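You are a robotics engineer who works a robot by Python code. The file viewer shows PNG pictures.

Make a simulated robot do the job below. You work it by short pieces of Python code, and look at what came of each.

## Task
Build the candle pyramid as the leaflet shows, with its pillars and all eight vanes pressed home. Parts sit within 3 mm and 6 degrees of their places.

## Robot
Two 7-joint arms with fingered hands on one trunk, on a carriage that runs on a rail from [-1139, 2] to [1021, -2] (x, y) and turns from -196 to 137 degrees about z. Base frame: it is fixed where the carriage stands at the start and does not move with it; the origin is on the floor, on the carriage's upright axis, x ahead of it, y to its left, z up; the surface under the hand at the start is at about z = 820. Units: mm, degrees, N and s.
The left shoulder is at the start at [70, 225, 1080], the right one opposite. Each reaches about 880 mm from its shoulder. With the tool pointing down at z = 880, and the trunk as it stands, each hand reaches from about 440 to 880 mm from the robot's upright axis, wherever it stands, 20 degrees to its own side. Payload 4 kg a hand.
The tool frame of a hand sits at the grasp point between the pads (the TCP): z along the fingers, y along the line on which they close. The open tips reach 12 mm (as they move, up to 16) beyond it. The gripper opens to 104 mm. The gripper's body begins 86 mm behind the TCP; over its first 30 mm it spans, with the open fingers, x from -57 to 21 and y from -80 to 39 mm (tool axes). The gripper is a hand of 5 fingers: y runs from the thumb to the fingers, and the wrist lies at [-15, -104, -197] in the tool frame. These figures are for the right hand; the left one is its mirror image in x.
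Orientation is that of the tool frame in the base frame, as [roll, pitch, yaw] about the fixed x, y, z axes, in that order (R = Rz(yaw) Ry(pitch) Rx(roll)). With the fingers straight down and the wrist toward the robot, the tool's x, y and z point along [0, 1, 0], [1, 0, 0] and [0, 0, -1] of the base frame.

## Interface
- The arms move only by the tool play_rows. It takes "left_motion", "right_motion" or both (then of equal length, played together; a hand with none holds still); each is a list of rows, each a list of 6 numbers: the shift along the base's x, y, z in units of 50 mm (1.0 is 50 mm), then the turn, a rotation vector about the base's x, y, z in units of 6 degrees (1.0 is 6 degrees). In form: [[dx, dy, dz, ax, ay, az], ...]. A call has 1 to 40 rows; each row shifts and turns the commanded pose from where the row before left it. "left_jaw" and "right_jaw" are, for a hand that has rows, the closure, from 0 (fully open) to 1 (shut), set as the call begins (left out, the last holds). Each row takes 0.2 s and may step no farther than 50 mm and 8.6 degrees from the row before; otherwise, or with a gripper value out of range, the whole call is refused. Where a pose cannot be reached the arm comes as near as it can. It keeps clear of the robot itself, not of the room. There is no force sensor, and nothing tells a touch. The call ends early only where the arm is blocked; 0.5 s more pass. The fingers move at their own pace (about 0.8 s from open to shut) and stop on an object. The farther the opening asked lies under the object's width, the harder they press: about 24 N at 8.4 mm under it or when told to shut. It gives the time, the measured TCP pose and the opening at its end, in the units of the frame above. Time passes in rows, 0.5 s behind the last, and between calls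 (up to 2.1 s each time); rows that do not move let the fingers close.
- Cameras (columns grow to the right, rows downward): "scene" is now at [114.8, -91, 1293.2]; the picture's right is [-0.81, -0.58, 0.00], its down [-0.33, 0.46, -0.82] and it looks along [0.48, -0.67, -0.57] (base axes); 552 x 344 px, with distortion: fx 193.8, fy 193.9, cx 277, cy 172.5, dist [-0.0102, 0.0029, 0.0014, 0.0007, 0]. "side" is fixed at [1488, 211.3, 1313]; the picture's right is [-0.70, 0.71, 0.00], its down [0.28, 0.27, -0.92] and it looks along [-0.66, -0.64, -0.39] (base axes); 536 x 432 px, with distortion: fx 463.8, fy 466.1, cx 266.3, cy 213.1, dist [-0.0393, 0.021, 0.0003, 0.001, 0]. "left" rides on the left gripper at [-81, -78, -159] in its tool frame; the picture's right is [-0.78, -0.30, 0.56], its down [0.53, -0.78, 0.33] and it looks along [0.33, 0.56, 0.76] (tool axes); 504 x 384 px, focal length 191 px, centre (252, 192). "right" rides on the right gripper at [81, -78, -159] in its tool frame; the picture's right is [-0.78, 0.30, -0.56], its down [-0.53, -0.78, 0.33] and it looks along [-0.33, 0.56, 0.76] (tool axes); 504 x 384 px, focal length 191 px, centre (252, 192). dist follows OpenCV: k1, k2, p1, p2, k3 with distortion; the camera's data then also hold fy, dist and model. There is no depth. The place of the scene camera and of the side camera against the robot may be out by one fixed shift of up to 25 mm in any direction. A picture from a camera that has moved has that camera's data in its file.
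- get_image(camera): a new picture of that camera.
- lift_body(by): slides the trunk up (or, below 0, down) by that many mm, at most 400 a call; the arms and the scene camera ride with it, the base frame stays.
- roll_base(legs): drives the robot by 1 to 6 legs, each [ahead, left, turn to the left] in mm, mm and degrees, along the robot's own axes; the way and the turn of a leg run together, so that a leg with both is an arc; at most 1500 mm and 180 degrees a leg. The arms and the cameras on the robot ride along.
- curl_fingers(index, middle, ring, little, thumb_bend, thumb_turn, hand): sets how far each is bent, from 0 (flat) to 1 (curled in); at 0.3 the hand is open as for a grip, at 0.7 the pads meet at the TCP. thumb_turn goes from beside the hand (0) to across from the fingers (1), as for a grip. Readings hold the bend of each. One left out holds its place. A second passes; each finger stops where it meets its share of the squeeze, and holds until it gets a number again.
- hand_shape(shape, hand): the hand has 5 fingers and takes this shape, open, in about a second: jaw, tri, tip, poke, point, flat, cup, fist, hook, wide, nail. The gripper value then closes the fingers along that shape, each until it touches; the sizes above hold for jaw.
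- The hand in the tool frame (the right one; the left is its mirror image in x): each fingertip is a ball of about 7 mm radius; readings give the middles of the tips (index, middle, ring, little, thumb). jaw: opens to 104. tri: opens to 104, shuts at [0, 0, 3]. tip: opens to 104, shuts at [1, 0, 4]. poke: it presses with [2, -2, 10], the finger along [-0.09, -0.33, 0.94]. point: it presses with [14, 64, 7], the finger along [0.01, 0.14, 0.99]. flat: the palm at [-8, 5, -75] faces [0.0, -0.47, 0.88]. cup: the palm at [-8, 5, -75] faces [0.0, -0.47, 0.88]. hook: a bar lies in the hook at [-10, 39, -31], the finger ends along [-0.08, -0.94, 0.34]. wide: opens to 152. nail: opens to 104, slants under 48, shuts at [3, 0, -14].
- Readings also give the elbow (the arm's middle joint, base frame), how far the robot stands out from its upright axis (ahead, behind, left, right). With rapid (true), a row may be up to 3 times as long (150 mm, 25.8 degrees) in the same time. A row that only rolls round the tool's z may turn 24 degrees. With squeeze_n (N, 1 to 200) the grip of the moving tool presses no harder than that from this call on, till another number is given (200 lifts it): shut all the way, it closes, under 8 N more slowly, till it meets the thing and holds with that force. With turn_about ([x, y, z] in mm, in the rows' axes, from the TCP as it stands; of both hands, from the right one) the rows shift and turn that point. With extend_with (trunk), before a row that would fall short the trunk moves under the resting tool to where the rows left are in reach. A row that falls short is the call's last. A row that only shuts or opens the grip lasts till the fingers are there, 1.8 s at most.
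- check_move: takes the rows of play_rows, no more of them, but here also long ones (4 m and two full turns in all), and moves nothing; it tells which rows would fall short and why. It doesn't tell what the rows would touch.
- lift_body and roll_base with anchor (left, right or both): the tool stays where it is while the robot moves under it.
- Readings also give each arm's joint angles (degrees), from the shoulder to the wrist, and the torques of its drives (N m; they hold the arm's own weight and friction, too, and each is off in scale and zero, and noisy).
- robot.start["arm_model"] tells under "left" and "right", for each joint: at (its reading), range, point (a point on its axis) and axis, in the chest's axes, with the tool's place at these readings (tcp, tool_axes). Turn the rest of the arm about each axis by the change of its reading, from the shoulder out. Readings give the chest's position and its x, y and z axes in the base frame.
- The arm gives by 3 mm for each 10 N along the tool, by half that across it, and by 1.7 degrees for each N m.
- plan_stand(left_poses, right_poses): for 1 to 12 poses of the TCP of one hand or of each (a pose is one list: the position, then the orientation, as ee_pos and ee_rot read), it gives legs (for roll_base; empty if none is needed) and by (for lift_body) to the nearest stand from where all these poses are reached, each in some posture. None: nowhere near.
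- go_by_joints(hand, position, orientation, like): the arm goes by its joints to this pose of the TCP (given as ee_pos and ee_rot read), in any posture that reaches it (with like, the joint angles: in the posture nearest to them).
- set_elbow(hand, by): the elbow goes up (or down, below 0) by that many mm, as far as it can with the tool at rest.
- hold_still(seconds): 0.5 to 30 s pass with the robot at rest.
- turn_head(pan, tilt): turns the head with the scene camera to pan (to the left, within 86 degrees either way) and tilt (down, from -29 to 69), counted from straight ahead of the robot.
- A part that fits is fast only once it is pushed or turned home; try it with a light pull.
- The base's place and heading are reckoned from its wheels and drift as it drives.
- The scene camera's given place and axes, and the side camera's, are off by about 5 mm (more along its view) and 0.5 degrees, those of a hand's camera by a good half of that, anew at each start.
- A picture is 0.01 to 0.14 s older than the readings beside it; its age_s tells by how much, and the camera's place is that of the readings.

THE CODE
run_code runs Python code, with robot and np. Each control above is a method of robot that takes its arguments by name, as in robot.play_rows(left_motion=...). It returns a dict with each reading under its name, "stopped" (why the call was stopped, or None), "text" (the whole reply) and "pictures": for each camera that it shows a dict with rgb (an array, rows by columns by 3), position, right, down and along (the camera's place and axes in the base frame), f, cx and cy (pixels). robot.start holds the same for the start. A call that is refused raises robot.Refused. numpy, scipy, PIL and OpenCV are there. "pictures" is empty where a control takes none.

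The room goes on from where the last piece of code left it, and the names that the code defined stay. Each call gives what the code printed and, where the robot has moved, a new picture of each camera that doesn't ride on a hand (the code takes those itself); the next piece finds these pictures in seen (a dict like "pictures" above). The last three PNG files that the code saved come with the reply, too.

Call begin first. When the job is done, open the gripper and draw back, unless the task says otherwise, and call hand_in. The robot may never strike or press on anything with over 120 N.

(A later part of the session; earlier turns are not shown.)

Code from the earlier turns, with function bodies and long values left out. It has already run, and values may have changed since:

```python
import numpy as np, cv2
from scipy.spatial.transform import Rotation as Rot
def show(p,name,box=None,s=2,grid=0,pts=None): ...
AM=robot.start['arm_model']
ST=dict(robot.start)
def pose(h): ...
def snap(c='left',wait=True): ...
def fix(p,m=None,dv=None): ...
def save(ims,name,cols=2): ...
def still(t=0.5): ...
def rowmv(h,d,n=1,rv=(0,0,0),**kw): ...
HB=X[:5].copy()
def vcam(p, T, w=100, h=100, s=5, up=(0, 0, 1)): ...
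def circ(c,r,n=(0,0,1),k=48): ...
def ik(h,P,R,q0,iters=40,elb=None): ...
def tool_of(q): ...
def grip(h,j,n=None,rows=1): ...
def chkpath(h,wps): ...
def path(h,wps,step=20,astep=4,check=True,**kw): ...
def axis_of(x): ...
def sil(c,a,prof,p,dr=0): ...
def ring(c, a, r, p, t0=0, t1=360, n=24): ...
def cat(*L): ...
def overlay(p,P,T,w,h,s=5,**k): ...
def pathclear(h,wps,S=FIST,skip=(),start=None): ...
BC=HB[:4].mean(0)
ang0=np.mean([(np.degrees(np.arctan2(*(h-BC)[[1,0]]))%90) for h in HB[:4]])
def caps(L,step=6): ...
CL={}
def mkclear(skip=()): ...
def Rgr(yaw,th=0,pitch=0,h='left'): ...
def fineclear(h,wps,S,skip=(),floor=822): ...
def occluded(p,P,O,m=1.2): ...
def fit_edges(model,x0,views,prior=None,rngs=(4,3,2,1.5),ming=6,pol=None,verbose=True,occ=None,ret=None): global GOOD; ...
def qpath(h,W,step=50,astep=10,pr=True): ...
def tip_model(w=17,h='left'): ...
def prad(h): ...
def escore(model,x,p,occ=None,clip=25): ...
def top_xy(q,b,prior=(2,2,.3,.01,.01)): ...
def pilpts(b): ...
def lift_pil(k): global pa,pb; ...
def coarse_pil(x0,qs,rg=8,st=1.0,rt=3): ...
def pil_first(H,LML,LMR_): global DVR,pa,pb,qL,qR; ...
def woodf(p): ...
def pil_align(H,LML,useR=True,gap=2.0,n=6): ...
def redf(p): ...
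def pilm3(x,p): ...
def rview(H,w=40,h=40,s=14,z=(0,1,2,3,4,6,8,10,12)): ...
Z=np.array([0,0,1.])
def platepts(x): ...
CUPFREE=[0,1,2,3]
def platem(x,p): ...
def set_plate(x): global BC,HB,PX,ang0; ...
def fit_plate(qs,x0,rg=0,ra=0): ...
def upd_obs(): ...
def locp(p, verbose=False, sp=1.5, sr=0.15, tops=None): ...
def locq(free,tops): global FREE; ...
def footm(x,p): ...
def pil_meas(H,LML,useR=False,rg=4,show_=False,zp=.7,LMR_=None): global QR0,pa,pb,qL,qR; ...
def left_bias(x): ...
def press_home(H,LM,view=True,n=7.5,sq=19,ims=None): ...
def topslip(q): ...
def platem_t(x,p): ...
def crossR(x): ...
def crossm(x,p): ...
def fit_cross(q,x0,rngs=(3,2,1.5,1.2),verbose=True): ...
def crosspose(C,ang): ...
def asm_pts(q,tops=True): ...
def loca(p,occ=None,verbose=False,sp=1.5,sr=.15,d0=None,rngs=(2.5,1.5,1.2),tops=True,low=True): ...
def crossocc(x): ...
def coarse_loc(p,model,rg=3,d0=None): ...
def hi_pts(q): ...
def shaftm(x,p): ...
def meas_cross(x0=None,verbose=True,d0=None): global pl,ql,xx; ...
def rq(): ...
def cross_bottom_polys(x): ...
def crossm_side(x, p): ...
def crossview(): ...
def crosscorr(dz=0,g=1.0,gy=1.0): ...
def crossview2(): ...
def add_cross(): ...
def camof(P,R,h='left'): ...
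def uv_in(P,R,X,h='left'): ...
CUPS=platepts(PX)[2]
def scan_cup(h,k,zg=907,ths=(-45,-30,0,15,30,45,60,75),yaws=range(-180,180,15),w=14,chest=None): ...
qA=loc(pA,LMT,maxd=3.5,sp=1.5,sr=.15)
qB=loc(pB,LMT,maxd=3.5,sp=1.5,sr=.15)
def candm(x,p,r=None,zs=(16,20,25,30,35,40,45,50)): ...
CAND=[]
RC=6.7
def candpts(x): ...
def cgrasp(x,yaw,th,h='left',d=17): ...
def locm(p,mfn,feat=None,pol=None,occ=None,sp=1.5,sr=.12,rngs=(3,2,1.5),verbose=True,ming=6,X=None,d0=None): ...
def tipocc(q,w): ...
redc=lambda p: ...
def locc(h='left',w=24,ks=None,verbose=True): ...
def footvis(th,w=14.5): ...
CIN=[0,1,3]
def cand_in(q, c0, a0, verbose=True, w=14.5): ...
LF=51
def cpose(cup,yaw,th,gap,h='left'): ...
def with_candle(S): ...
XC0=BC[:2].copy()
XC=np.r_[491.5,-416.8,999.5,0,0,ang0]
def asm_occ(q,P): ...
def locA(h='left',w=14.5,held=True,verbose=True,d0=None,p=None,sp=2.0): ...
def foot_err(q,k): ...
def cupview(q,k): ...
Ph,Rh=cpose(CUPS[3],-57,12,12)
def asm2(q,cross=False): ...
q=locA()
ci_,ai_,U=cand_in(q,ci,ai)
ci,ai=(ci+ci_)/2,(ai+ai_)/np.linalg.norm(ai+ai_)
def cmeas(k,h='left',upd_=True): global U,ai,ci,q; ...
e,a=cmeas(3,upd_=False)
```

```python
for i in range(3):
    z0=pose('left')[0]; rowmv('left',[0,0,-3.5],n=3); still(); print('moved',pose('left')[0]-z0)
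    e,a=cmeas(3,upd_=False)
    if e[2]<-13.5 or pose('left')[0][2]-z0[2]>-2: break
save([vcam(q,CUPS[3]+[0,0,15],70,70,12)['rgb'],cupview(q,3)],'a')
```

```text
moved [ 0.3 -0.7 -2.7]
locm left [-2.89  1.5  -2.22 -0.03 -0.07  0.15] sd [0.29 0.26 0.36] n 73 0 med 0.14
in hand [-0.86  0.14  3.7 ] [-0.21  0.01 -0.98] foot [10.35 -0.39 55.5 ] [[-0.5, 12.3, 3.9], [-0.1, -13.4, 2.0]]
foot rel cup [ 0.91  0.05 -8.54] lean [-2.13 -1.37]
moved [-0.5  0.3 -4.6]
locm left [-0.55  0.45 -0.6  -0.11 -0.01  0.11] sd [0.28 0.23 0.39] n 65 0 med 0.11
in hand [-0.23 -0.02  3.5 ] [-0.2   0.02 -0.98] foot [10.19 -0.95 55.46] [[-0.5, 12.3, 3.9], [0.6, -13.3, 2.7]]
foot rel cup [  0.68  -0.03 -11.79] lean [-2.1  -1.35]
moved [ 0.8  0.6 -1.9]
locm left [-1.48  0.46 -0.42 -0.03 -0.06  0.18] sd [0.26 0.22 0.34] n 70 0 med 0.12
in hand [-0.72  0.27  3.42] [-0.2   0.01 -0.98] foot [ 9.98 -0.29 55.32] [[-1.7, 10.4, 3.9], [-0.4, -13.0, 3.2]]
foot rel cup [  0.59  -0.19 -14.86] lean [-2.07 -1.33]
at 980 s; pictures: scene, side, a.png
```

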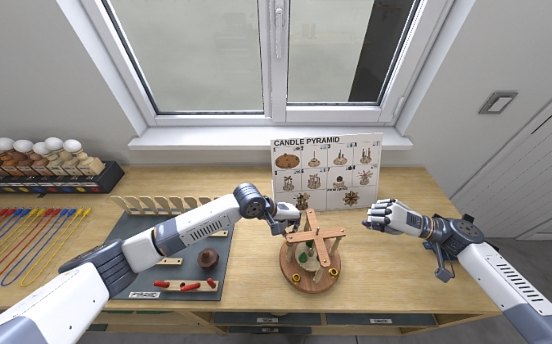

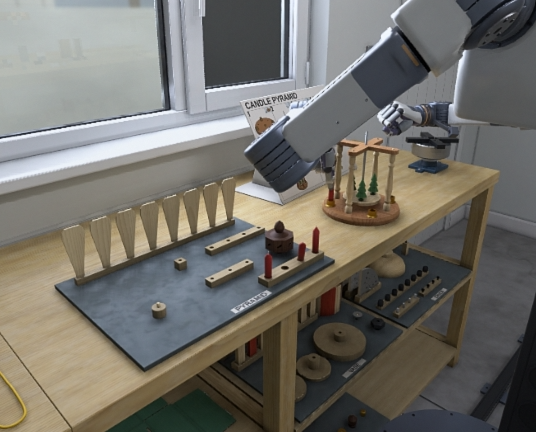

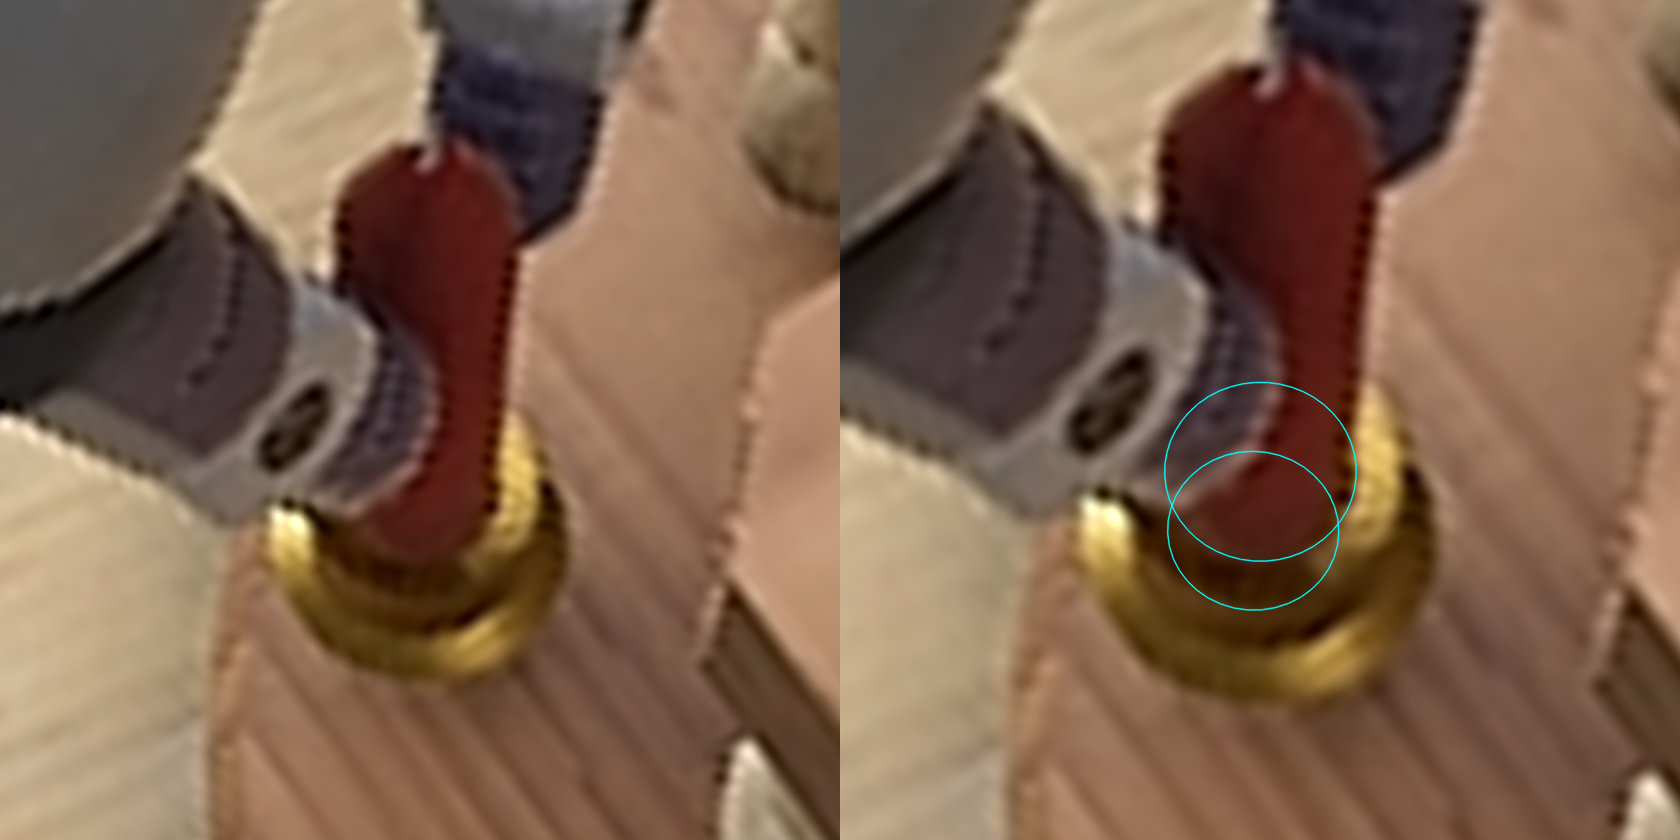

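```python
z0=pose('left')[0]; rowmv('left',[0,0,-2],n=2); still(); print('moved',pose('left')[0]-z0)
e,a=cmeas(3,upd_=False)
rowmv('left',[0,0,1],n=1)
grip('left',0.70,200,rows=2); still()
q=locA(w=22,held=False,d0=q['dv']); im1=vcam(q,CUPS[3]+[0,0,25],90,90,10)['rgb']
rowmv('left',[6,-5,36],n=5); still()
CUPFREE=[0,1,2]
q=locA(w=22,held=False,d0=q['dv']); q5=q
xc=np.r_[CUPS[3][:2],913,0,0]
save([im1,overlay(q,np.r_[candm(xc,q)[0],[xc[:3]]],CUPS[3]+[0,0,25],90,90,10)],'a')
```

```text
moved [-0.4  0.5 -3.4]
locm left [-1.18  1.15 -0.73 -0.02 -0.07  0.15] sd [0.25 0.21 0.35] n 69 0 med 0.13
in hand [-0.86  0.43  1.03] [-0.16  0.08 -0.98] foot [ 7.66 -3.72 53.18] [[-0.7, 8.9, 3.5], [-1.1, -11.2, 1.9]]
foot rel cup [  0.85   0.36 -17.75] lean [-2.15 -1.35]
gap 30.0 tips [[0.2, 22.9, 3.9], [9.3, -4.4, -48.3], [24.6, -6.9, -56.5], [36.9, -7.9, -62.0], [-0.1, -22.9, 3.2]]
locm left [-1.35  0.53 -1.32  0.05 -0.02  0.14] sd [0.25 0.21 0.34] n 73 0 med 0.15
locm left [-1.74  0.48  1.19 -0.03  0.1   0.17] sd [0.37 0.28 0.44] n 77 0 med 0.13
at 986 s; pictures: scene, side, a.png
```

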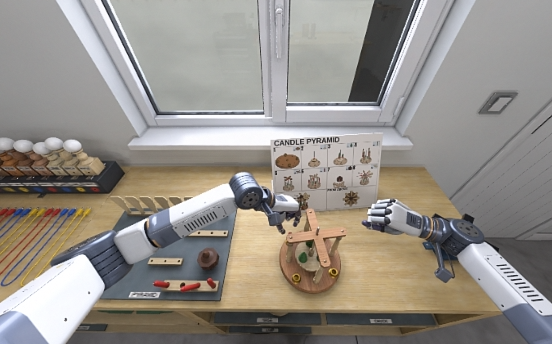

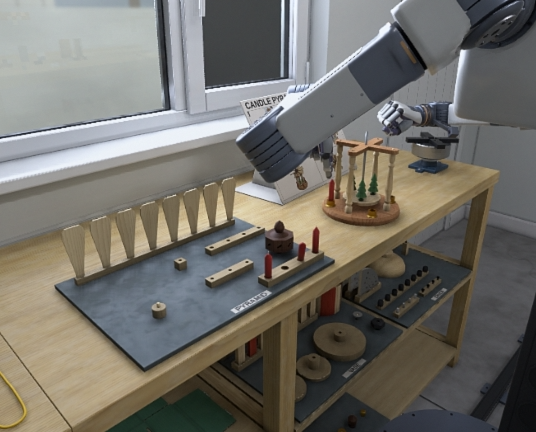

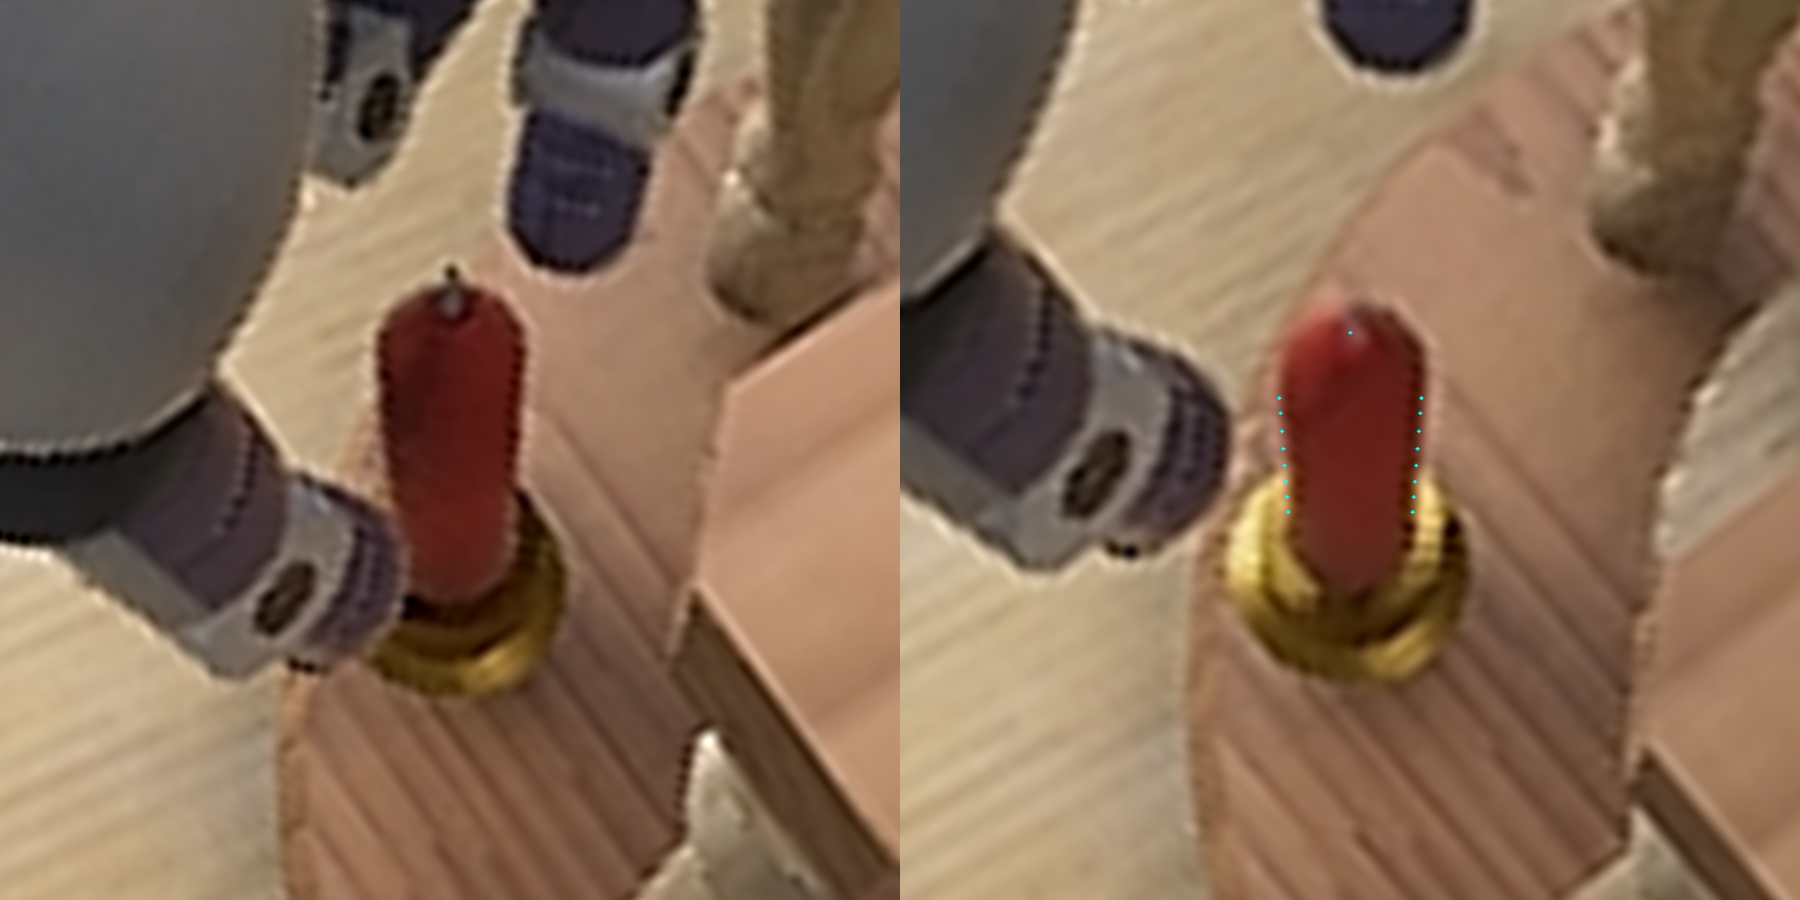

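```python
CL['k3']=candpts(np.r_[CUPS[3][:2],913,0,0])
def scan_pick(k,ths,yaws=range(-180,180,15),h='left',q0=None,top=8):
    f=mkclear(skip=('c%d'%k,)); S=tip_model(22,h); rng=np.array(AM[h]['range']); out=[]; a=axis_of(CAND[k]); q0=np.array(ST[h+'_joint angles'] if q0 is None else q0,float)
    for th in ths:
        for yaw in yaws:
            P,R=cgrasp(CAND[k],yaw,th,h); c=min(f(S,P,R,830),f(S,P+a*30,R,830),key=lambda o:o[0])
            if c[0]<5: continue
            qq,pts=ik(h,P,R,q0,50)
            if qq is None: continue
            out.append((th,yaw,c[:2],round(np.minimum(qq-rng[:,0],rng[:,1]-qq).min()),qq.round(),pts[3].round(),camof(P,R,h).round()))
    for r in sorted(out,key=lambda r:-(min(r[2][0],15)+min(r[3],20)))[:top]: print('  ',*r)
def scan_place(k,ths,yaws=range(-180,180,10),h='left',top=8,q0=None):
    f=mkclear(skip=('cups',)); rng=np.array(AM[h]['range']); out=[]; q0=np.array(ST[h+'_joint angles'] if q0 is None else q0,float); O=np.r_[crossocc(XC),np.array(CL['P0']+CL['P1']+CL['P2']+CL['P3'])]
    for th in ths:
        for yaw in yaws:
            R=Rgr(yaw,th,0,h); P=np.r_[CUPS[k][:2],896]-R@[0,0,3.4]
            c=min([f(tip_model(21,h),P+[0,0,z],R) for z in(0,15,30)],key=lambda o:o[0])
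            if c[0]<7: continue
            qq,pts=ik(h,P+[0,0,10],R,q0,50)
            if qq is None: continue
            vis=1-occluded(dict(position=camof(P+[0,0,16],R,h)),circ(CUPS[k],9),O,0).mean()
            out.append((th,yaw,c[:2],round(np.minimum(qq-rng[:,0],rng[:,1]-qq).min()),qq.round(),pts[3].round(),'vis %.1f'%vis,vis))
    for r in sorted(out,key=lambda r:-(min(r[2][0],15)+min(r[3],20)+10*r[-1]))[:top]: print('  ',*r[:-1])
print('place0'); scan_place(0,(-40,-35,-30,-25,10,15))
print('place1'); scan_place(1,(-40,-35,-30,-25,-20))
print('pick1'); scan_pick(1,(-35,-30,-25,15),q0=[25,75,-55,120,60,-40,-20])
print('pick3'); scan_pick(3,(-35,-30,-25),q0=[25,75,-55,120,60,-40,-20])
```

```text
place0
   -40 -150 (18.7, 'P3') 36 [  46.   34.  -84.  108.   91.  -44. -109.] [ 996. -283. 1120.] vis 1.0
   -40 -140 (22.5, 'P3') 31 [ 49.  36. -91. 113.  78. -34. -91.] [1005. -286. 1132.] vis 1.0
   -40 -130 (24.7, 'cross') 27 [ 47.  37. -91. 117.  56. -31. -67.] [1009. -277. 1126.] vis 1.0
   -40 -120 (22.1, 'cross') 24 [ 41.  36. -89. 120.  35. -34. -45.] [1007. -258. 1106.] vis 1.0
   -40 -110 (20.0, 'cross') 22 [ 37.  35. -87. 122.  17. -40. -28.] [ 999. -244. 1088.] vis 1.0
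   -40 -100 (15.2, 'cross') 20 [ 34.  32. -88. 124.   4. -48. -13.] [ 985. -238. 1074.] vis 1.0
   -35 -150 (18.2, 'P3') 37 [  47.   32.  -83.  107.   89.  -50. -103.] [ 985. -290. 1119.] vis 1.0
   -35 -140 (22.2, 'P3') 32 [ 48.  34. -87. 112.  78. -41. -87.] [ 995. -288. 1126.] vis 1.0
place1
   -30 -60 (17.4, 'P2') 21 [ 40.  -2. -93. 101.  -4. -84.  30.] [ 789. -286. 1059.] vis 1.0
   -35 -60 (18.2, 'P2') 19 [ 39.  -4. -96.  99.  -8. -87.  29.] [ 780. -283. 1058.] vis 1.0
   -40 -70 (13.7, 'P2') 22 [ 39.  -1. -97. 102. -11. -81.  21.] [ 799. -282. 1055.] vis 1.0
   -35 -70 (13.2, 'P2') 23 [ 40.   0. -95. 103.  -6. -79.  22.] [ 805. -286. 1058.] vis 1.0
   -40 -60 (18.7, 'P2') 18 [ 39.  -5. -98.  98. -13. -89.  28.] [ 771. -279. 1057.] vis 1.0
   -25 -50 (13.1, 'cross') 19 [ 39.  -4. -91.  99.  -3. -89.  37.] [ 777. -283. 1058.] vis 1.0
   -30 -50 (17.8, 'cross') 17 [ 39.  -6. -94.  97.  -6. -91.  37.] [ 766. -281. 1059.] vis 1.0
   -25 -60 (11.1, 'cross') 22 [ 40.  -1. -91. 102.   0. -82.  30.] [ 798. -288. 1060.] vis 1.0
pick1
   -35 -75 (23.6, 'crack') 33 [-21.  74. -54. 111.  55.  46. -65.] [1143.  -41. 1214.] [ 908. -122.  880.]
   -35 -60 (24.8, 'crack') 28 [-29.  70. -46. 116.  70.  46. -72.] [1135.  -18. 1201.] [ 866. -117.  896.]
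   -35 -45 (27.0, 'crack') 23 [-15.  71. -65. 121. -89. -56.  99.] [1136.  -44. 1194.] [ 825. -122.  917.]
   -30 -120 (22.8, 'c3') 41 [ 16.  80. -79. 103.   4.  45. -39.] [1152.  -94. 1247.] [1020. -201.  882.]
   -30 -105 (23.7, 'floor') 39 [  3.  80. -70. 105.  20.  43. -45.] [1152.  -79. 1242.] [ 991. -168.  880.]
   -30 -90 (23.8, 'crack') 36 [ -8.  79. -63. 108.  37.  43. -52.] [1151.  -66. 1236.] [ 956. -142.  884.]
   -30 -75 (23.6, 'crack') 32 [-19.  76. -54. 112.  53.  42. -59.] [1147.  -48. 1226.] [ 916. -125.  894.]
   -30 -60 (24.8, 'crack') 27 [ -20.   75.  -56.  117. -108.  -45.  112.] [1144.  -43. 1218.] [ 875. -118.  909.]
pick3
   -35 -120 (30.7, 'crack') 21 [  67.   85. -126.   99.   -5.   46.  -21.] [1159. -103. 1293.] [1099. -215.  927.]
   -35 -105 (31.0, 'crack') 40 [  4.  88. -65. 104.   8.  38. -24.] [1160.  -79. 1293.] [1068. -181.  927.]
   -35 -90 (30.4, 'crack') 35 [ -1.  89. -66. 109.  35.  32. -41.] [1161.  -76. 1299.] [1030. -156.  930.]
   -35 -75 (28.5, 'c1') 29 [ 25.  89. -96. 115.  66.  32. -62.] [1161.  -76. 1298.] [ 986. -141.  935.]
   -35 -60 (27.7, 'c1') 24 [-42.  86. -29. 120. -88. -34.  99.] [1159.  -59. 1284.] [ 941. -138.  942.]
   -35 75 (30.3, 'crack') 20 [  76.   55. -121.  116.   60.  -95.  137.] [1091. -269. 1262.] [ 844. -443. 1006.]
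   -30 -90 (30.4, 'crack') 34 [ -1.  90. -63. 110.  26.  29. -28.] [1161.  -77. 1304.] [1032. -162.  944.]
   -30 -75 (29.5, 'crack') 29 [ 13.  90. -81. 115.  59.  27. -51.] [1161.  -75. 1305.] [ 991. -147.  949.]
at 986 s; pictures: none, as the robot has not moved
```

```python
Pg,Rg=cgrasp(CAND[1],-112,-33); a1=axis_of(CAND[1]); print(Pg,Rg[:,2])
R0=pose('left')[1]
W=[([620,-510,965],R0),([720,-470,1010],Rgr(-65,0)),([800,-390,1000],Rgr(-90,-25)),([850,-320,965],Rgr(-105,-48)),(Pg+a1*34,Rg)]
print(chkpath('left',W+[(Pg,Rg)])[:300]); print(fineclear('left',W+[(Pg,Rg)],tip_model(23),skip=('c1','k3')),pathclear('left',W,skip=('cross','plate','P0','P3','disc','candles')))
qpath('left',W+[(Pg,Rg)],step=60,astep=15);
```

```text
[ 859.83 -310.94  884.8 ] [-0.46 -0.77 -0.44]
every row is in reach
left fingertips at the last pose, as now bent (base frame): [[839.0, -305.0, 887.0], [887.0, -282.0, 912.0], [893.0, -284.0, 929.0], [896.0, -286.0, 942.0], [881.0, -324.0, 878.0]]
((14.5, 'cross', [-7.0, 34.0, -56.0]), [567.0, -477.0, 937.0]) (76.4, 'bench', 2, array([ 873., -298.,  914.]))
[ 591. -492.  950.] [ 48.  29. -65.  98.  64. -60.   3.]
[ 620. -510.  965.] [ 50.  31. -63.  96.  69. -61.  -1.]
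[ 670. -490.  988.] [ 49.  41. -61. 107.  70. -61.  -5.]
[ 720. -470. 1010.] [ 48.  51. -59. 115.  72. -60. -10.]
[ 747. -443. 1007.] [ 44.  59. -59. 123.  71. -54. -21.]
[ 773. -417. 1003.] [ 40.  68. -60. 129.  70. -46. -33.]
[ 800. -390. 1000.] [ 35.  78. -61. 134.  72. -36. -47.]
[ 825. -355.  982.] [ 25.  89. -66. 135.  77. -13. -73.]
[ 850. -320.  965.] [  1.  96. -58. 132.  30.  12. -46.]
[ 861. -309.  939.] [ -3.  92. -61. 121.  23.  31. -47.]
[ 873. -298.  914.] [ -4.  85. -63. 107.  16.  48. -47.]
[ 860. -311.  885.] [ -2.  78. -62. 103.  11.  46. -44.]
at 986 s; pictures: scene, side
```

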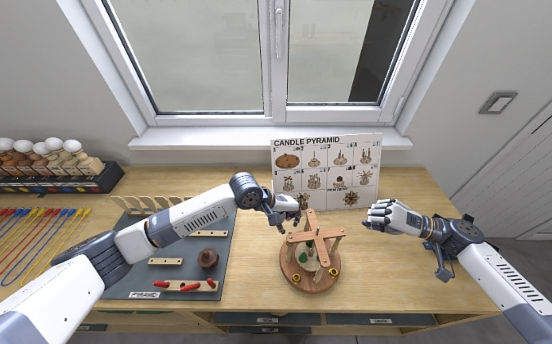

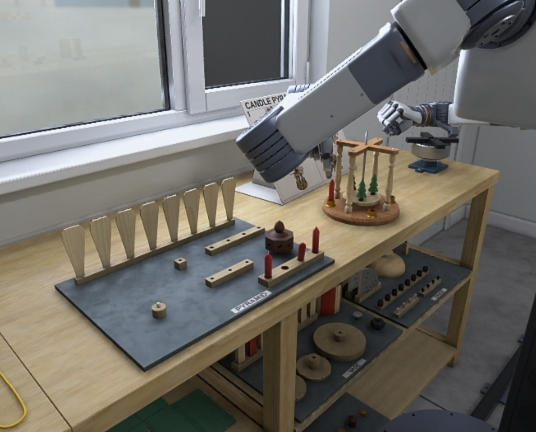

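```python
path('left',W,step=25,astep=4); still()
q=locc(w=23); Pt,Rt=tool_of(q); print('err',Pt-W[-1][0],np.degrees(Rot.from_matrix(Rt@Rg.T).as_rotvec()))
save([overlay(q,q['used'],[860,-328,875],200,160,5),show(q,None,s=1.95)],'a')
```

```text
left at [ 873.2 -299.4  911.3] err [ 0.68 -1.31 -2.3 ] q [-39.3, 29.6, 21.4, 106.9, 116.4, -75.4, -164.7] elbow [994.9, 104.6, 1080.7] tips [[0.2, 22.9, 3.9], [9.0, -3.9, -47.0], [-0.1, -22.9, 3.2]]
locm left [ 0.52 -2.04  0.1   0.03  0.11 -0.1 ] sd [0.16 0.19 0.43] n 48 5 med 0.14
err [ 2.34 -2.67 -1.42] [ 0.05 -0.18 -0.22]
at 994 s; pictures: scene, side, a.png
```

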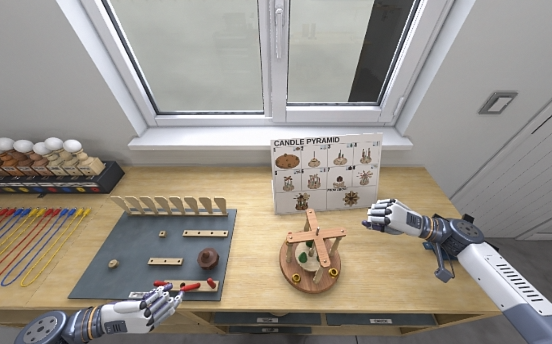

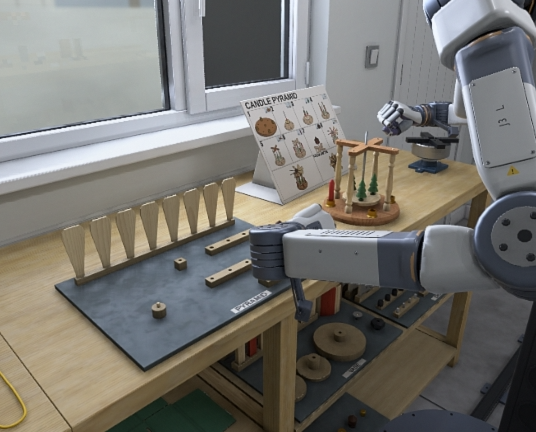

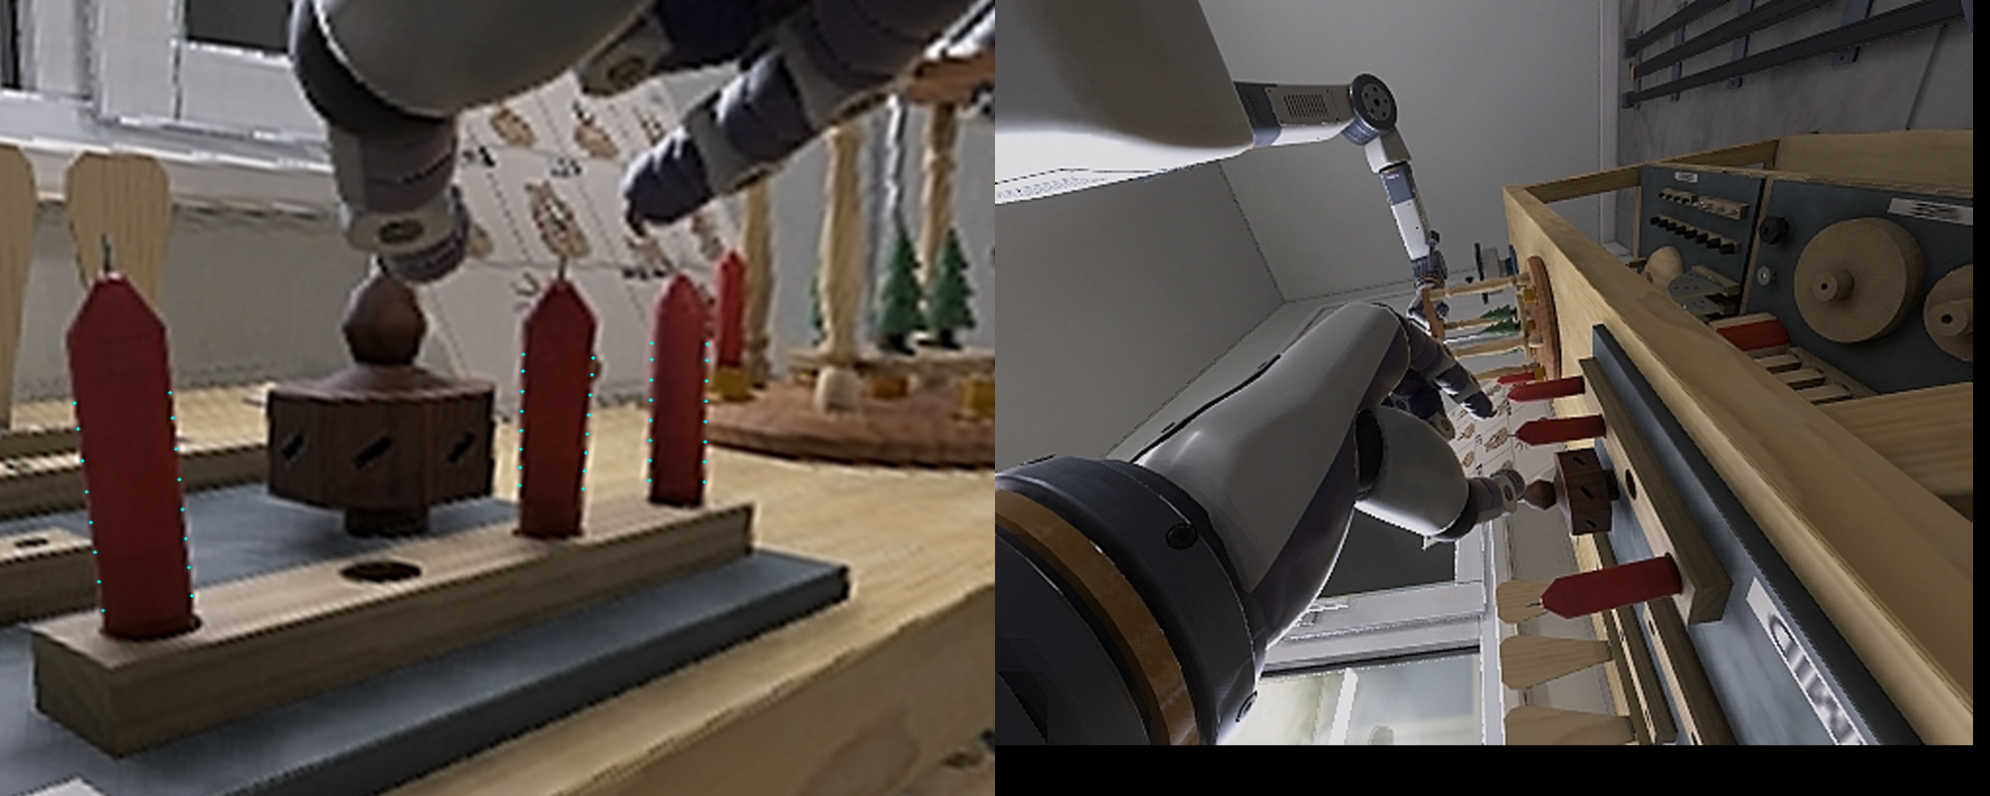

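```python
QHUB1=q
def candm2(x,p):
    a=axis_of(x); d=p['position']-x[:3]; el=np.degrees(np.arcsin(d@a/np.linalg.norm(d)))
    L=[candm(x,p)]
    if abs(el)<45:
        c=np.cos(np.radians(el)); 
        for z in(2.5,5,7.5):
            r=1.8+(RC-1.8)*z/10.; sl=(RC-1.8)/10; C=x[:3]-a*z; f=d-a*(d@a); f/=np.linalg.norm(f); s=np.cross(a,f)
            k=np.clip(-sl*np.tan(np.radians(el)),-.95,.95)
            for sg in(1,-1):
                n=f*k+sg*s*np.sqrt(1-k*k); P=C+r*n; L.append((P[None],(P+n)[None],(P+a-sl*n)[None]))
    return cat(*L)
def locc(h='left',w=24,ks=None,verbose=True,X=None,p=None):
    p=snap(h) if p is None else p; ks=CIN if ks is None else ks
    return locm(p,lambda q: cat(*[candm2(CAND[k],q) for k in ks]),redc,(-1,0,0),tipocc(fix(p),w),X=X,verbose=verbose,sp=2)
q=locc(w=23); Pt,Rt=tool_of(q); print('err',Pt-W[-1][0],np.degrees(Rot.from_matrix(Rt@Rg.T).as_rotvec()))
print(AM['left']['range']); print(chkpath('left',[(Pg,Rg),(Pg+a1*40,Rg)])[:200])
save([overlay(q,q['used'],[860,-328,875],200,100,9)],'a',1)
```

```text
locm left [ 0.45 -1.35 -3.43 -0.01  0.95  0.11] sd [0.17 0.49 0.48] n 66 0 med 0.18
err [ 2.96 -2.51 -2.74] [ 0.01  0.66 -0.01]
[[-66.0, 170.0], [-23.0, 147.0], [-147.0, 147.0], [2.0, 144.0], [-164.0, 164.0], [-115.0, 115.0], [-172.0, 172.0]]
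every row is in reach
left fingertips at the last pose, as now bent (base frame): [[854.0, -289.0, 923.0], [901.0, -265.0, 948.0], [908.0, -267.0, 965.0], [911.0, -269.0, 978.0], [895.0, -307.0, 914.0
at 994 s; pictures: scene, side, a.png
```

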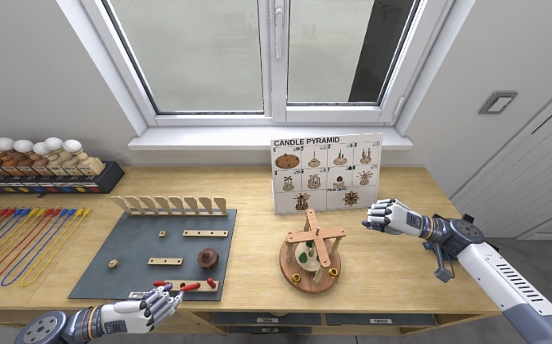

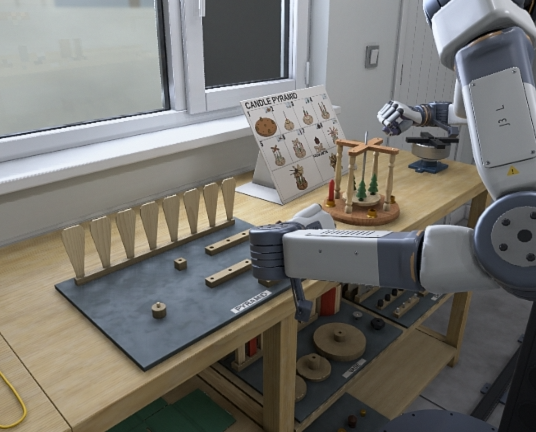

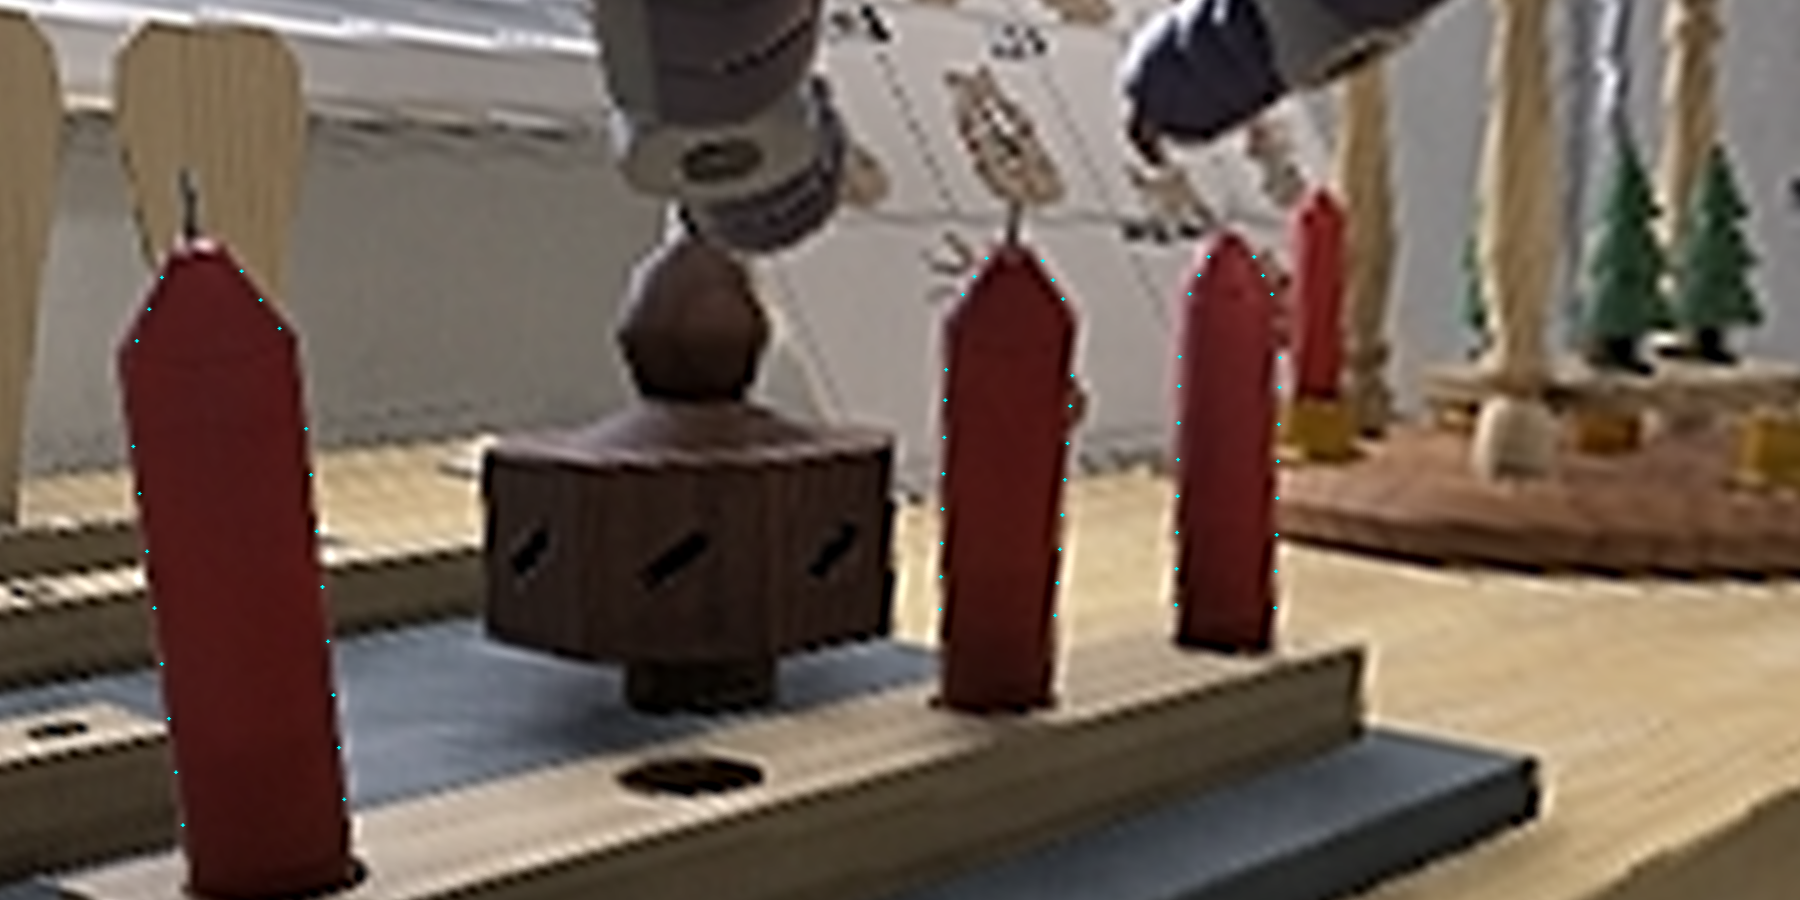

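```python
def cone_pts(top,a,p,zs=(2,4,6),H=8.,r0=2.0):
    d=p['position']-top; el=np.arcsin(d@a/np.linalg.norm(d)); sl=(RC-r0)/H; L=[]
    if abs(sl*np.tan(el))>0.8: return L
    f=d-a*(d@a); f/=np.linalg.norm(f); s=np.cross(a,f); k=-sl*np.tan(el)
    for z in zs:
        for sg in(1,-1):
            n=f*k+sg*s*np.sqrt(1-k*k); P=top-a*z+(r0+sl*z)*n; L.append((P[None],(P+n)[None],(P+a-sl*n)[None]))
    return L
def candm2(x,p): return cat(candm(x,p),*cone_pts(x[:3],axis_of(x),p))
p=q['raw']; q=locm(p,lambda q: cat(*[candm(CAND[k],q) for k in CIN]),redc,(-1,0,0),tipocc(fix(p),23),sp=2)
for k in CIN: CAND[k]=fit_edges(candm2,CAND[k],[redc(v) for v in(qA,qB,q)],prior=(1,1,1.5,2,2),pol=(-1,0,0),rngs=(2.5,1.5,1.2))
q=locc(w=23,p=p); QHUB1=q
Pg,Rg=cgrasp(CAND[1],-112,-33); a1=axis_of(CAND[1])
Pt,Rt=tool_of(q); e=Pg+a1*34-Pt; rv=np.degrees(Rot.from_matrix(Rg@Rt.T).as_rotvec()); print(e,rv)
rowmv('left',e,n=2,rv=rv); rowmv('left',-a1*27,n=5); still()
q=locc(w=23); Pt,Rt=tool_of(q); e=Pg-Pt; print('to go',e,e@a1)
save([overlay(q,q['used'],[860,-328,875],200,100,9)],'a',1)
```

```text
locm left [ 0.38 -1.22  0.4   0.01  0.02  0.06] sd [0.3  0.63 1.53] n 48 0 med 0.13
fit [ 793.25 -330.85  898.7    -0.73    0.19] sd [0.19 0.16 0.25 0.35 0.3 ] ['16/16 med 0.15', '22/22 med 0.06', '22/22 med 0.28']
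fit [ 864.38 -307.11  897.43   23.64   24.27] sd [0.12 0.12 0.2  0.3  0.25] ['22/22 med 0.17', '16/16 med 0.30', '22/22 med 0.12']
fit [ 944.19 -322.44  898.88    9.04    8.91] sd [0.11 0.18 0.16 0.2  0.28] ['13/22 med 0.11', '16/16 med 0.09', '22/22 med 0.13']
locm left [ 0.41 -1.31  0.36  0.02  0.11  0.06] sd [0.16 0.45 0.38] n 66 0 med 0.13
[-2.87  2.43  0.87] [-0.26  0.03  0.14]
locm left [-0.23  0.22  0.68  0.02  0.05 -0.03] sd [0.17 0.39 0.36] n 60 0 med 0.16
to go [-2.67 -1.76 -6.35] -7.0396812806089155
at 997 s; pictures: scene, side, a.png
```

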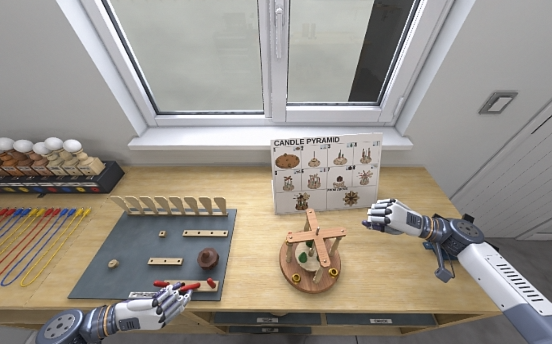

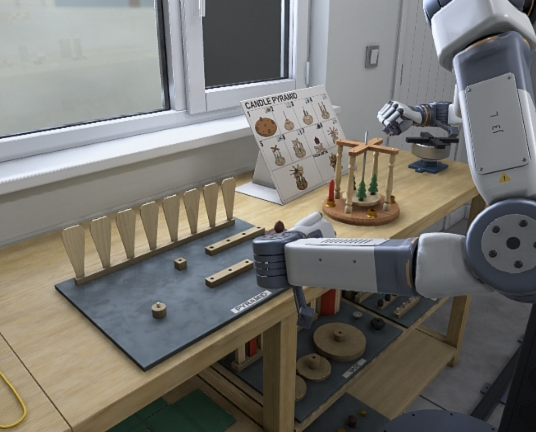

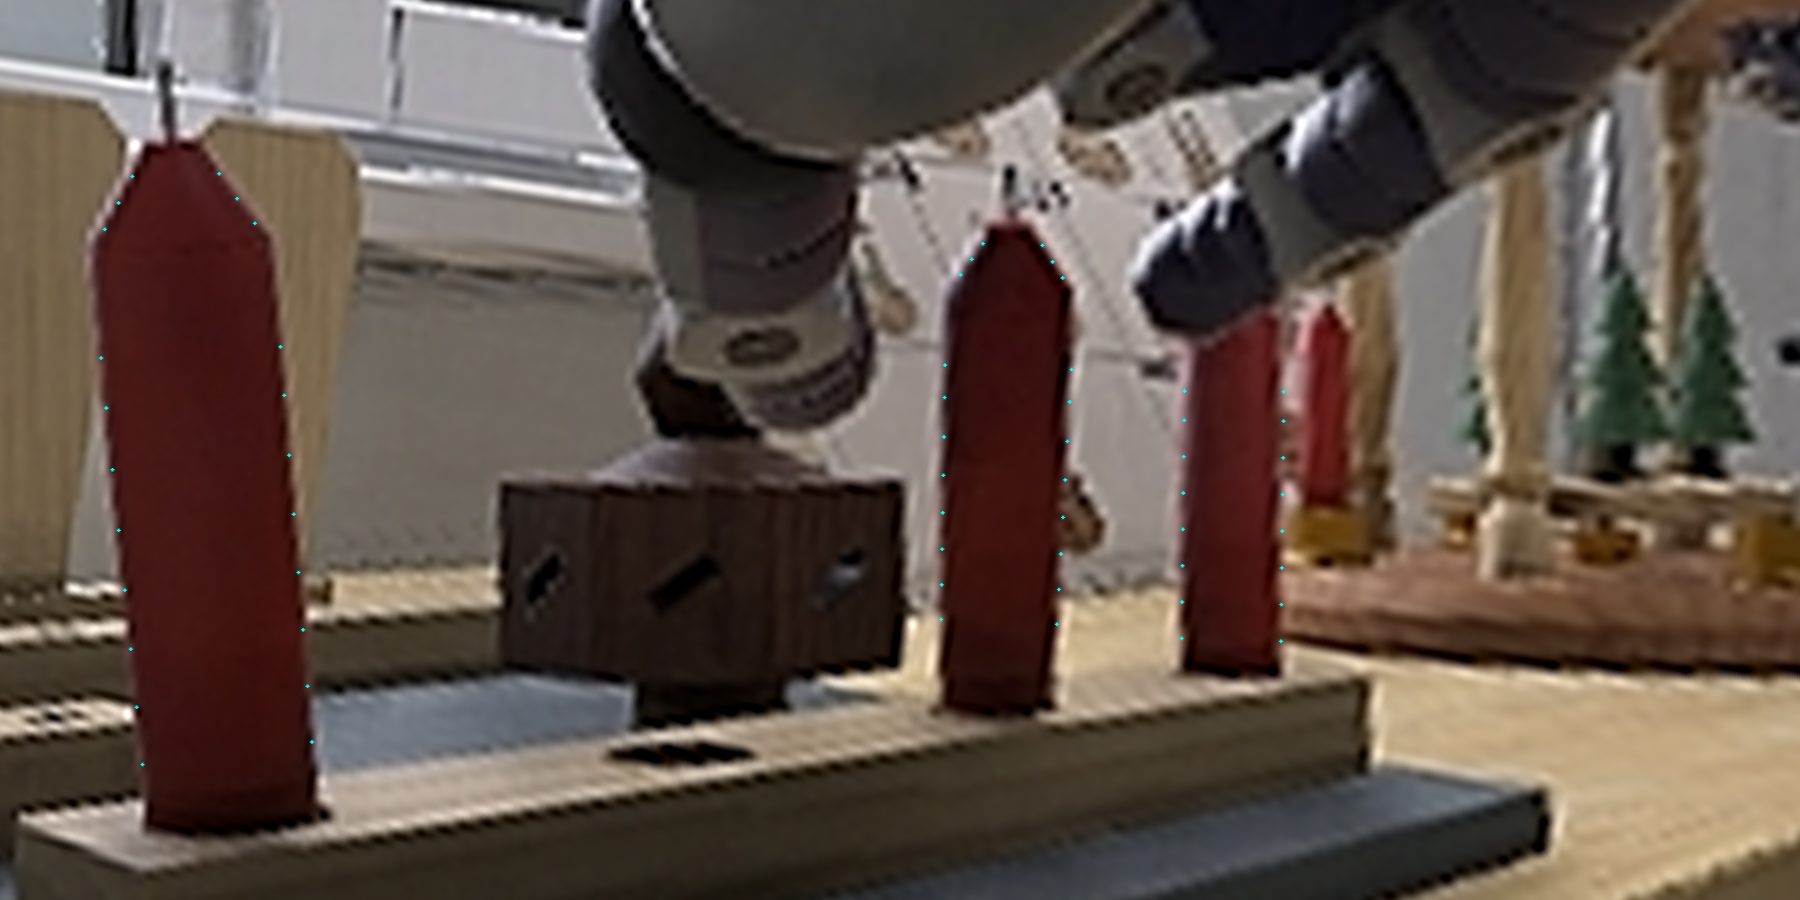

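```python
QHUB2=q
rowmv('left',e,n=3); still()
q=locc(w=23); Pt,Rt=tool_of(q); e=Pg-Pt; print('err',e,'along',e@a1, 'tool',Rt.T@e)
el=e-a1*(e@a1)
if np.linalg.norm(el)>0.8:
    rowmv('left',e*0.8,n=2); still(); q=locc(w=23); Pt,Rt=tool_of(q); e=Pg-Pt; print('err',e,'along',e@a1)
assert np.linalg.norm(e-a1*(e@a1))<1.3
grip('left',1.0,5,rows=3); still()
CIN=[0,3]; q1=locc(w=14.5); Pt,Rt=tool_of(q1); ci0=Rt.T@(CAND[1][:3]-17*a1-Pt); ai0=Rt.T@a1; print(ci0,ai0)
rowmv('left',a1*10,n=3); rowmv('left',a1*10+[0,0,12],n=3); still(); print(ST['left_fingertips'],ST['left_finger_gap'])
q2=fix(snap(),dv=q1['dv'])
def cand_in(q,c0,a0,verbose=True,w=14.5,prior=(.6,.4,.7,1.2,1.2)):
    Pt,Rt=tool_of(q); h=q['cam']; u=np.cross(a0,[0,1,0]); u/=np.linalg.norm(u); v=np.cross(a0,u)
    def ca(x): a=a0+np.radians(x[3])*u+np.radians(x[4])*v; return c0+x[:3],a/np.linalg.norm(a)
    d=q['position']-(Pt+Rt@c0); el=np.degrees(np.arcsin(d@(Rt@a0)/np.linalg.norm(d)))
    def m(x,p):
        c,a=ca(x); c=Pt+Rt@c; a=Rt@a
        L=[sil(c,a,[(z,RC) for z in(4,0,-5,-10,-16,-22,-28,-34,-40,-45)],p),ring(c-a*LF,a,RC,p,-70,70,8)]
        if el>50: L.append(ring(c+a*9,a,RC,p,120,240,7))
        else: L+=cone_pts(c+17*a,a,p)
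        return cat(*L)
    nth=len(caps([[(0,-w-1,2.5,8.3),(2,-24.6-.85*(w-12),-17.4,9),(5,-33-.45*(w-12),-51,11.5)]]))
    x=fit_edges(m,np.zeros(5),[redc(q)],prior=prior,pol=(-1,0,0),rngs=(2.5,1.5,1.2),occ=tipocc(q,w)[:nth],verbose=verbose)
    c,a=ca(x); return c,a,m(x,q)[0][GOOD[0]]
ci,ai,U=cand_in(q2,ci0,ai0); print(ci,ai); Pt,Rt=tool_of(q2)
save([overlay(q2,U,Pt+Rt@(ci-18*ai),90,90,10),show(q2,None,s=2)],'a')
```

```text
locm left [ 0.32 -0.88  1.45  0.01  0.06  0.02] sd [0.17 0.4  0.36] n 55 0 med 0.18
err [0.11 0.05 0.02] along 0.07246390344694083 tool [-0.02 -0.07 -0.1 ]
gap 6.3 tips [[-0.8, 11.5, 3.9], [8.8, -3.0, -54.9], [24.9, -6.1, -63.1], [36.3, -6.9, -68.1], [-0.2, -12.6, 3.8]]
locm left [ 0.49 -0.43  1.33 -0.02  0.02  0.05] sd [0.17 0.54 0.37] n 36 0 med 0.16
[ 0.39 -0.06  3.72] [ 0.55 -0.01 -0.84]
[[-0.8, 11.5, 3.9], [9.5, -2.5, -55.4], [25.1, -4.7, -64.6], [37.0, -6.2, -68.7], [-0.2, -12.6, 3.8]] 7.5
fit [-0.4   0.62  0.17 -0.42 -0.93] sd [0.32 0.27 0.53 0.47 0.29] ['31/34 med 0.16']
[-0.02  0.56  3.89] [ 0.54  0.01 -0.84]
at 1003 s; pictures: scene, side, a.png
```

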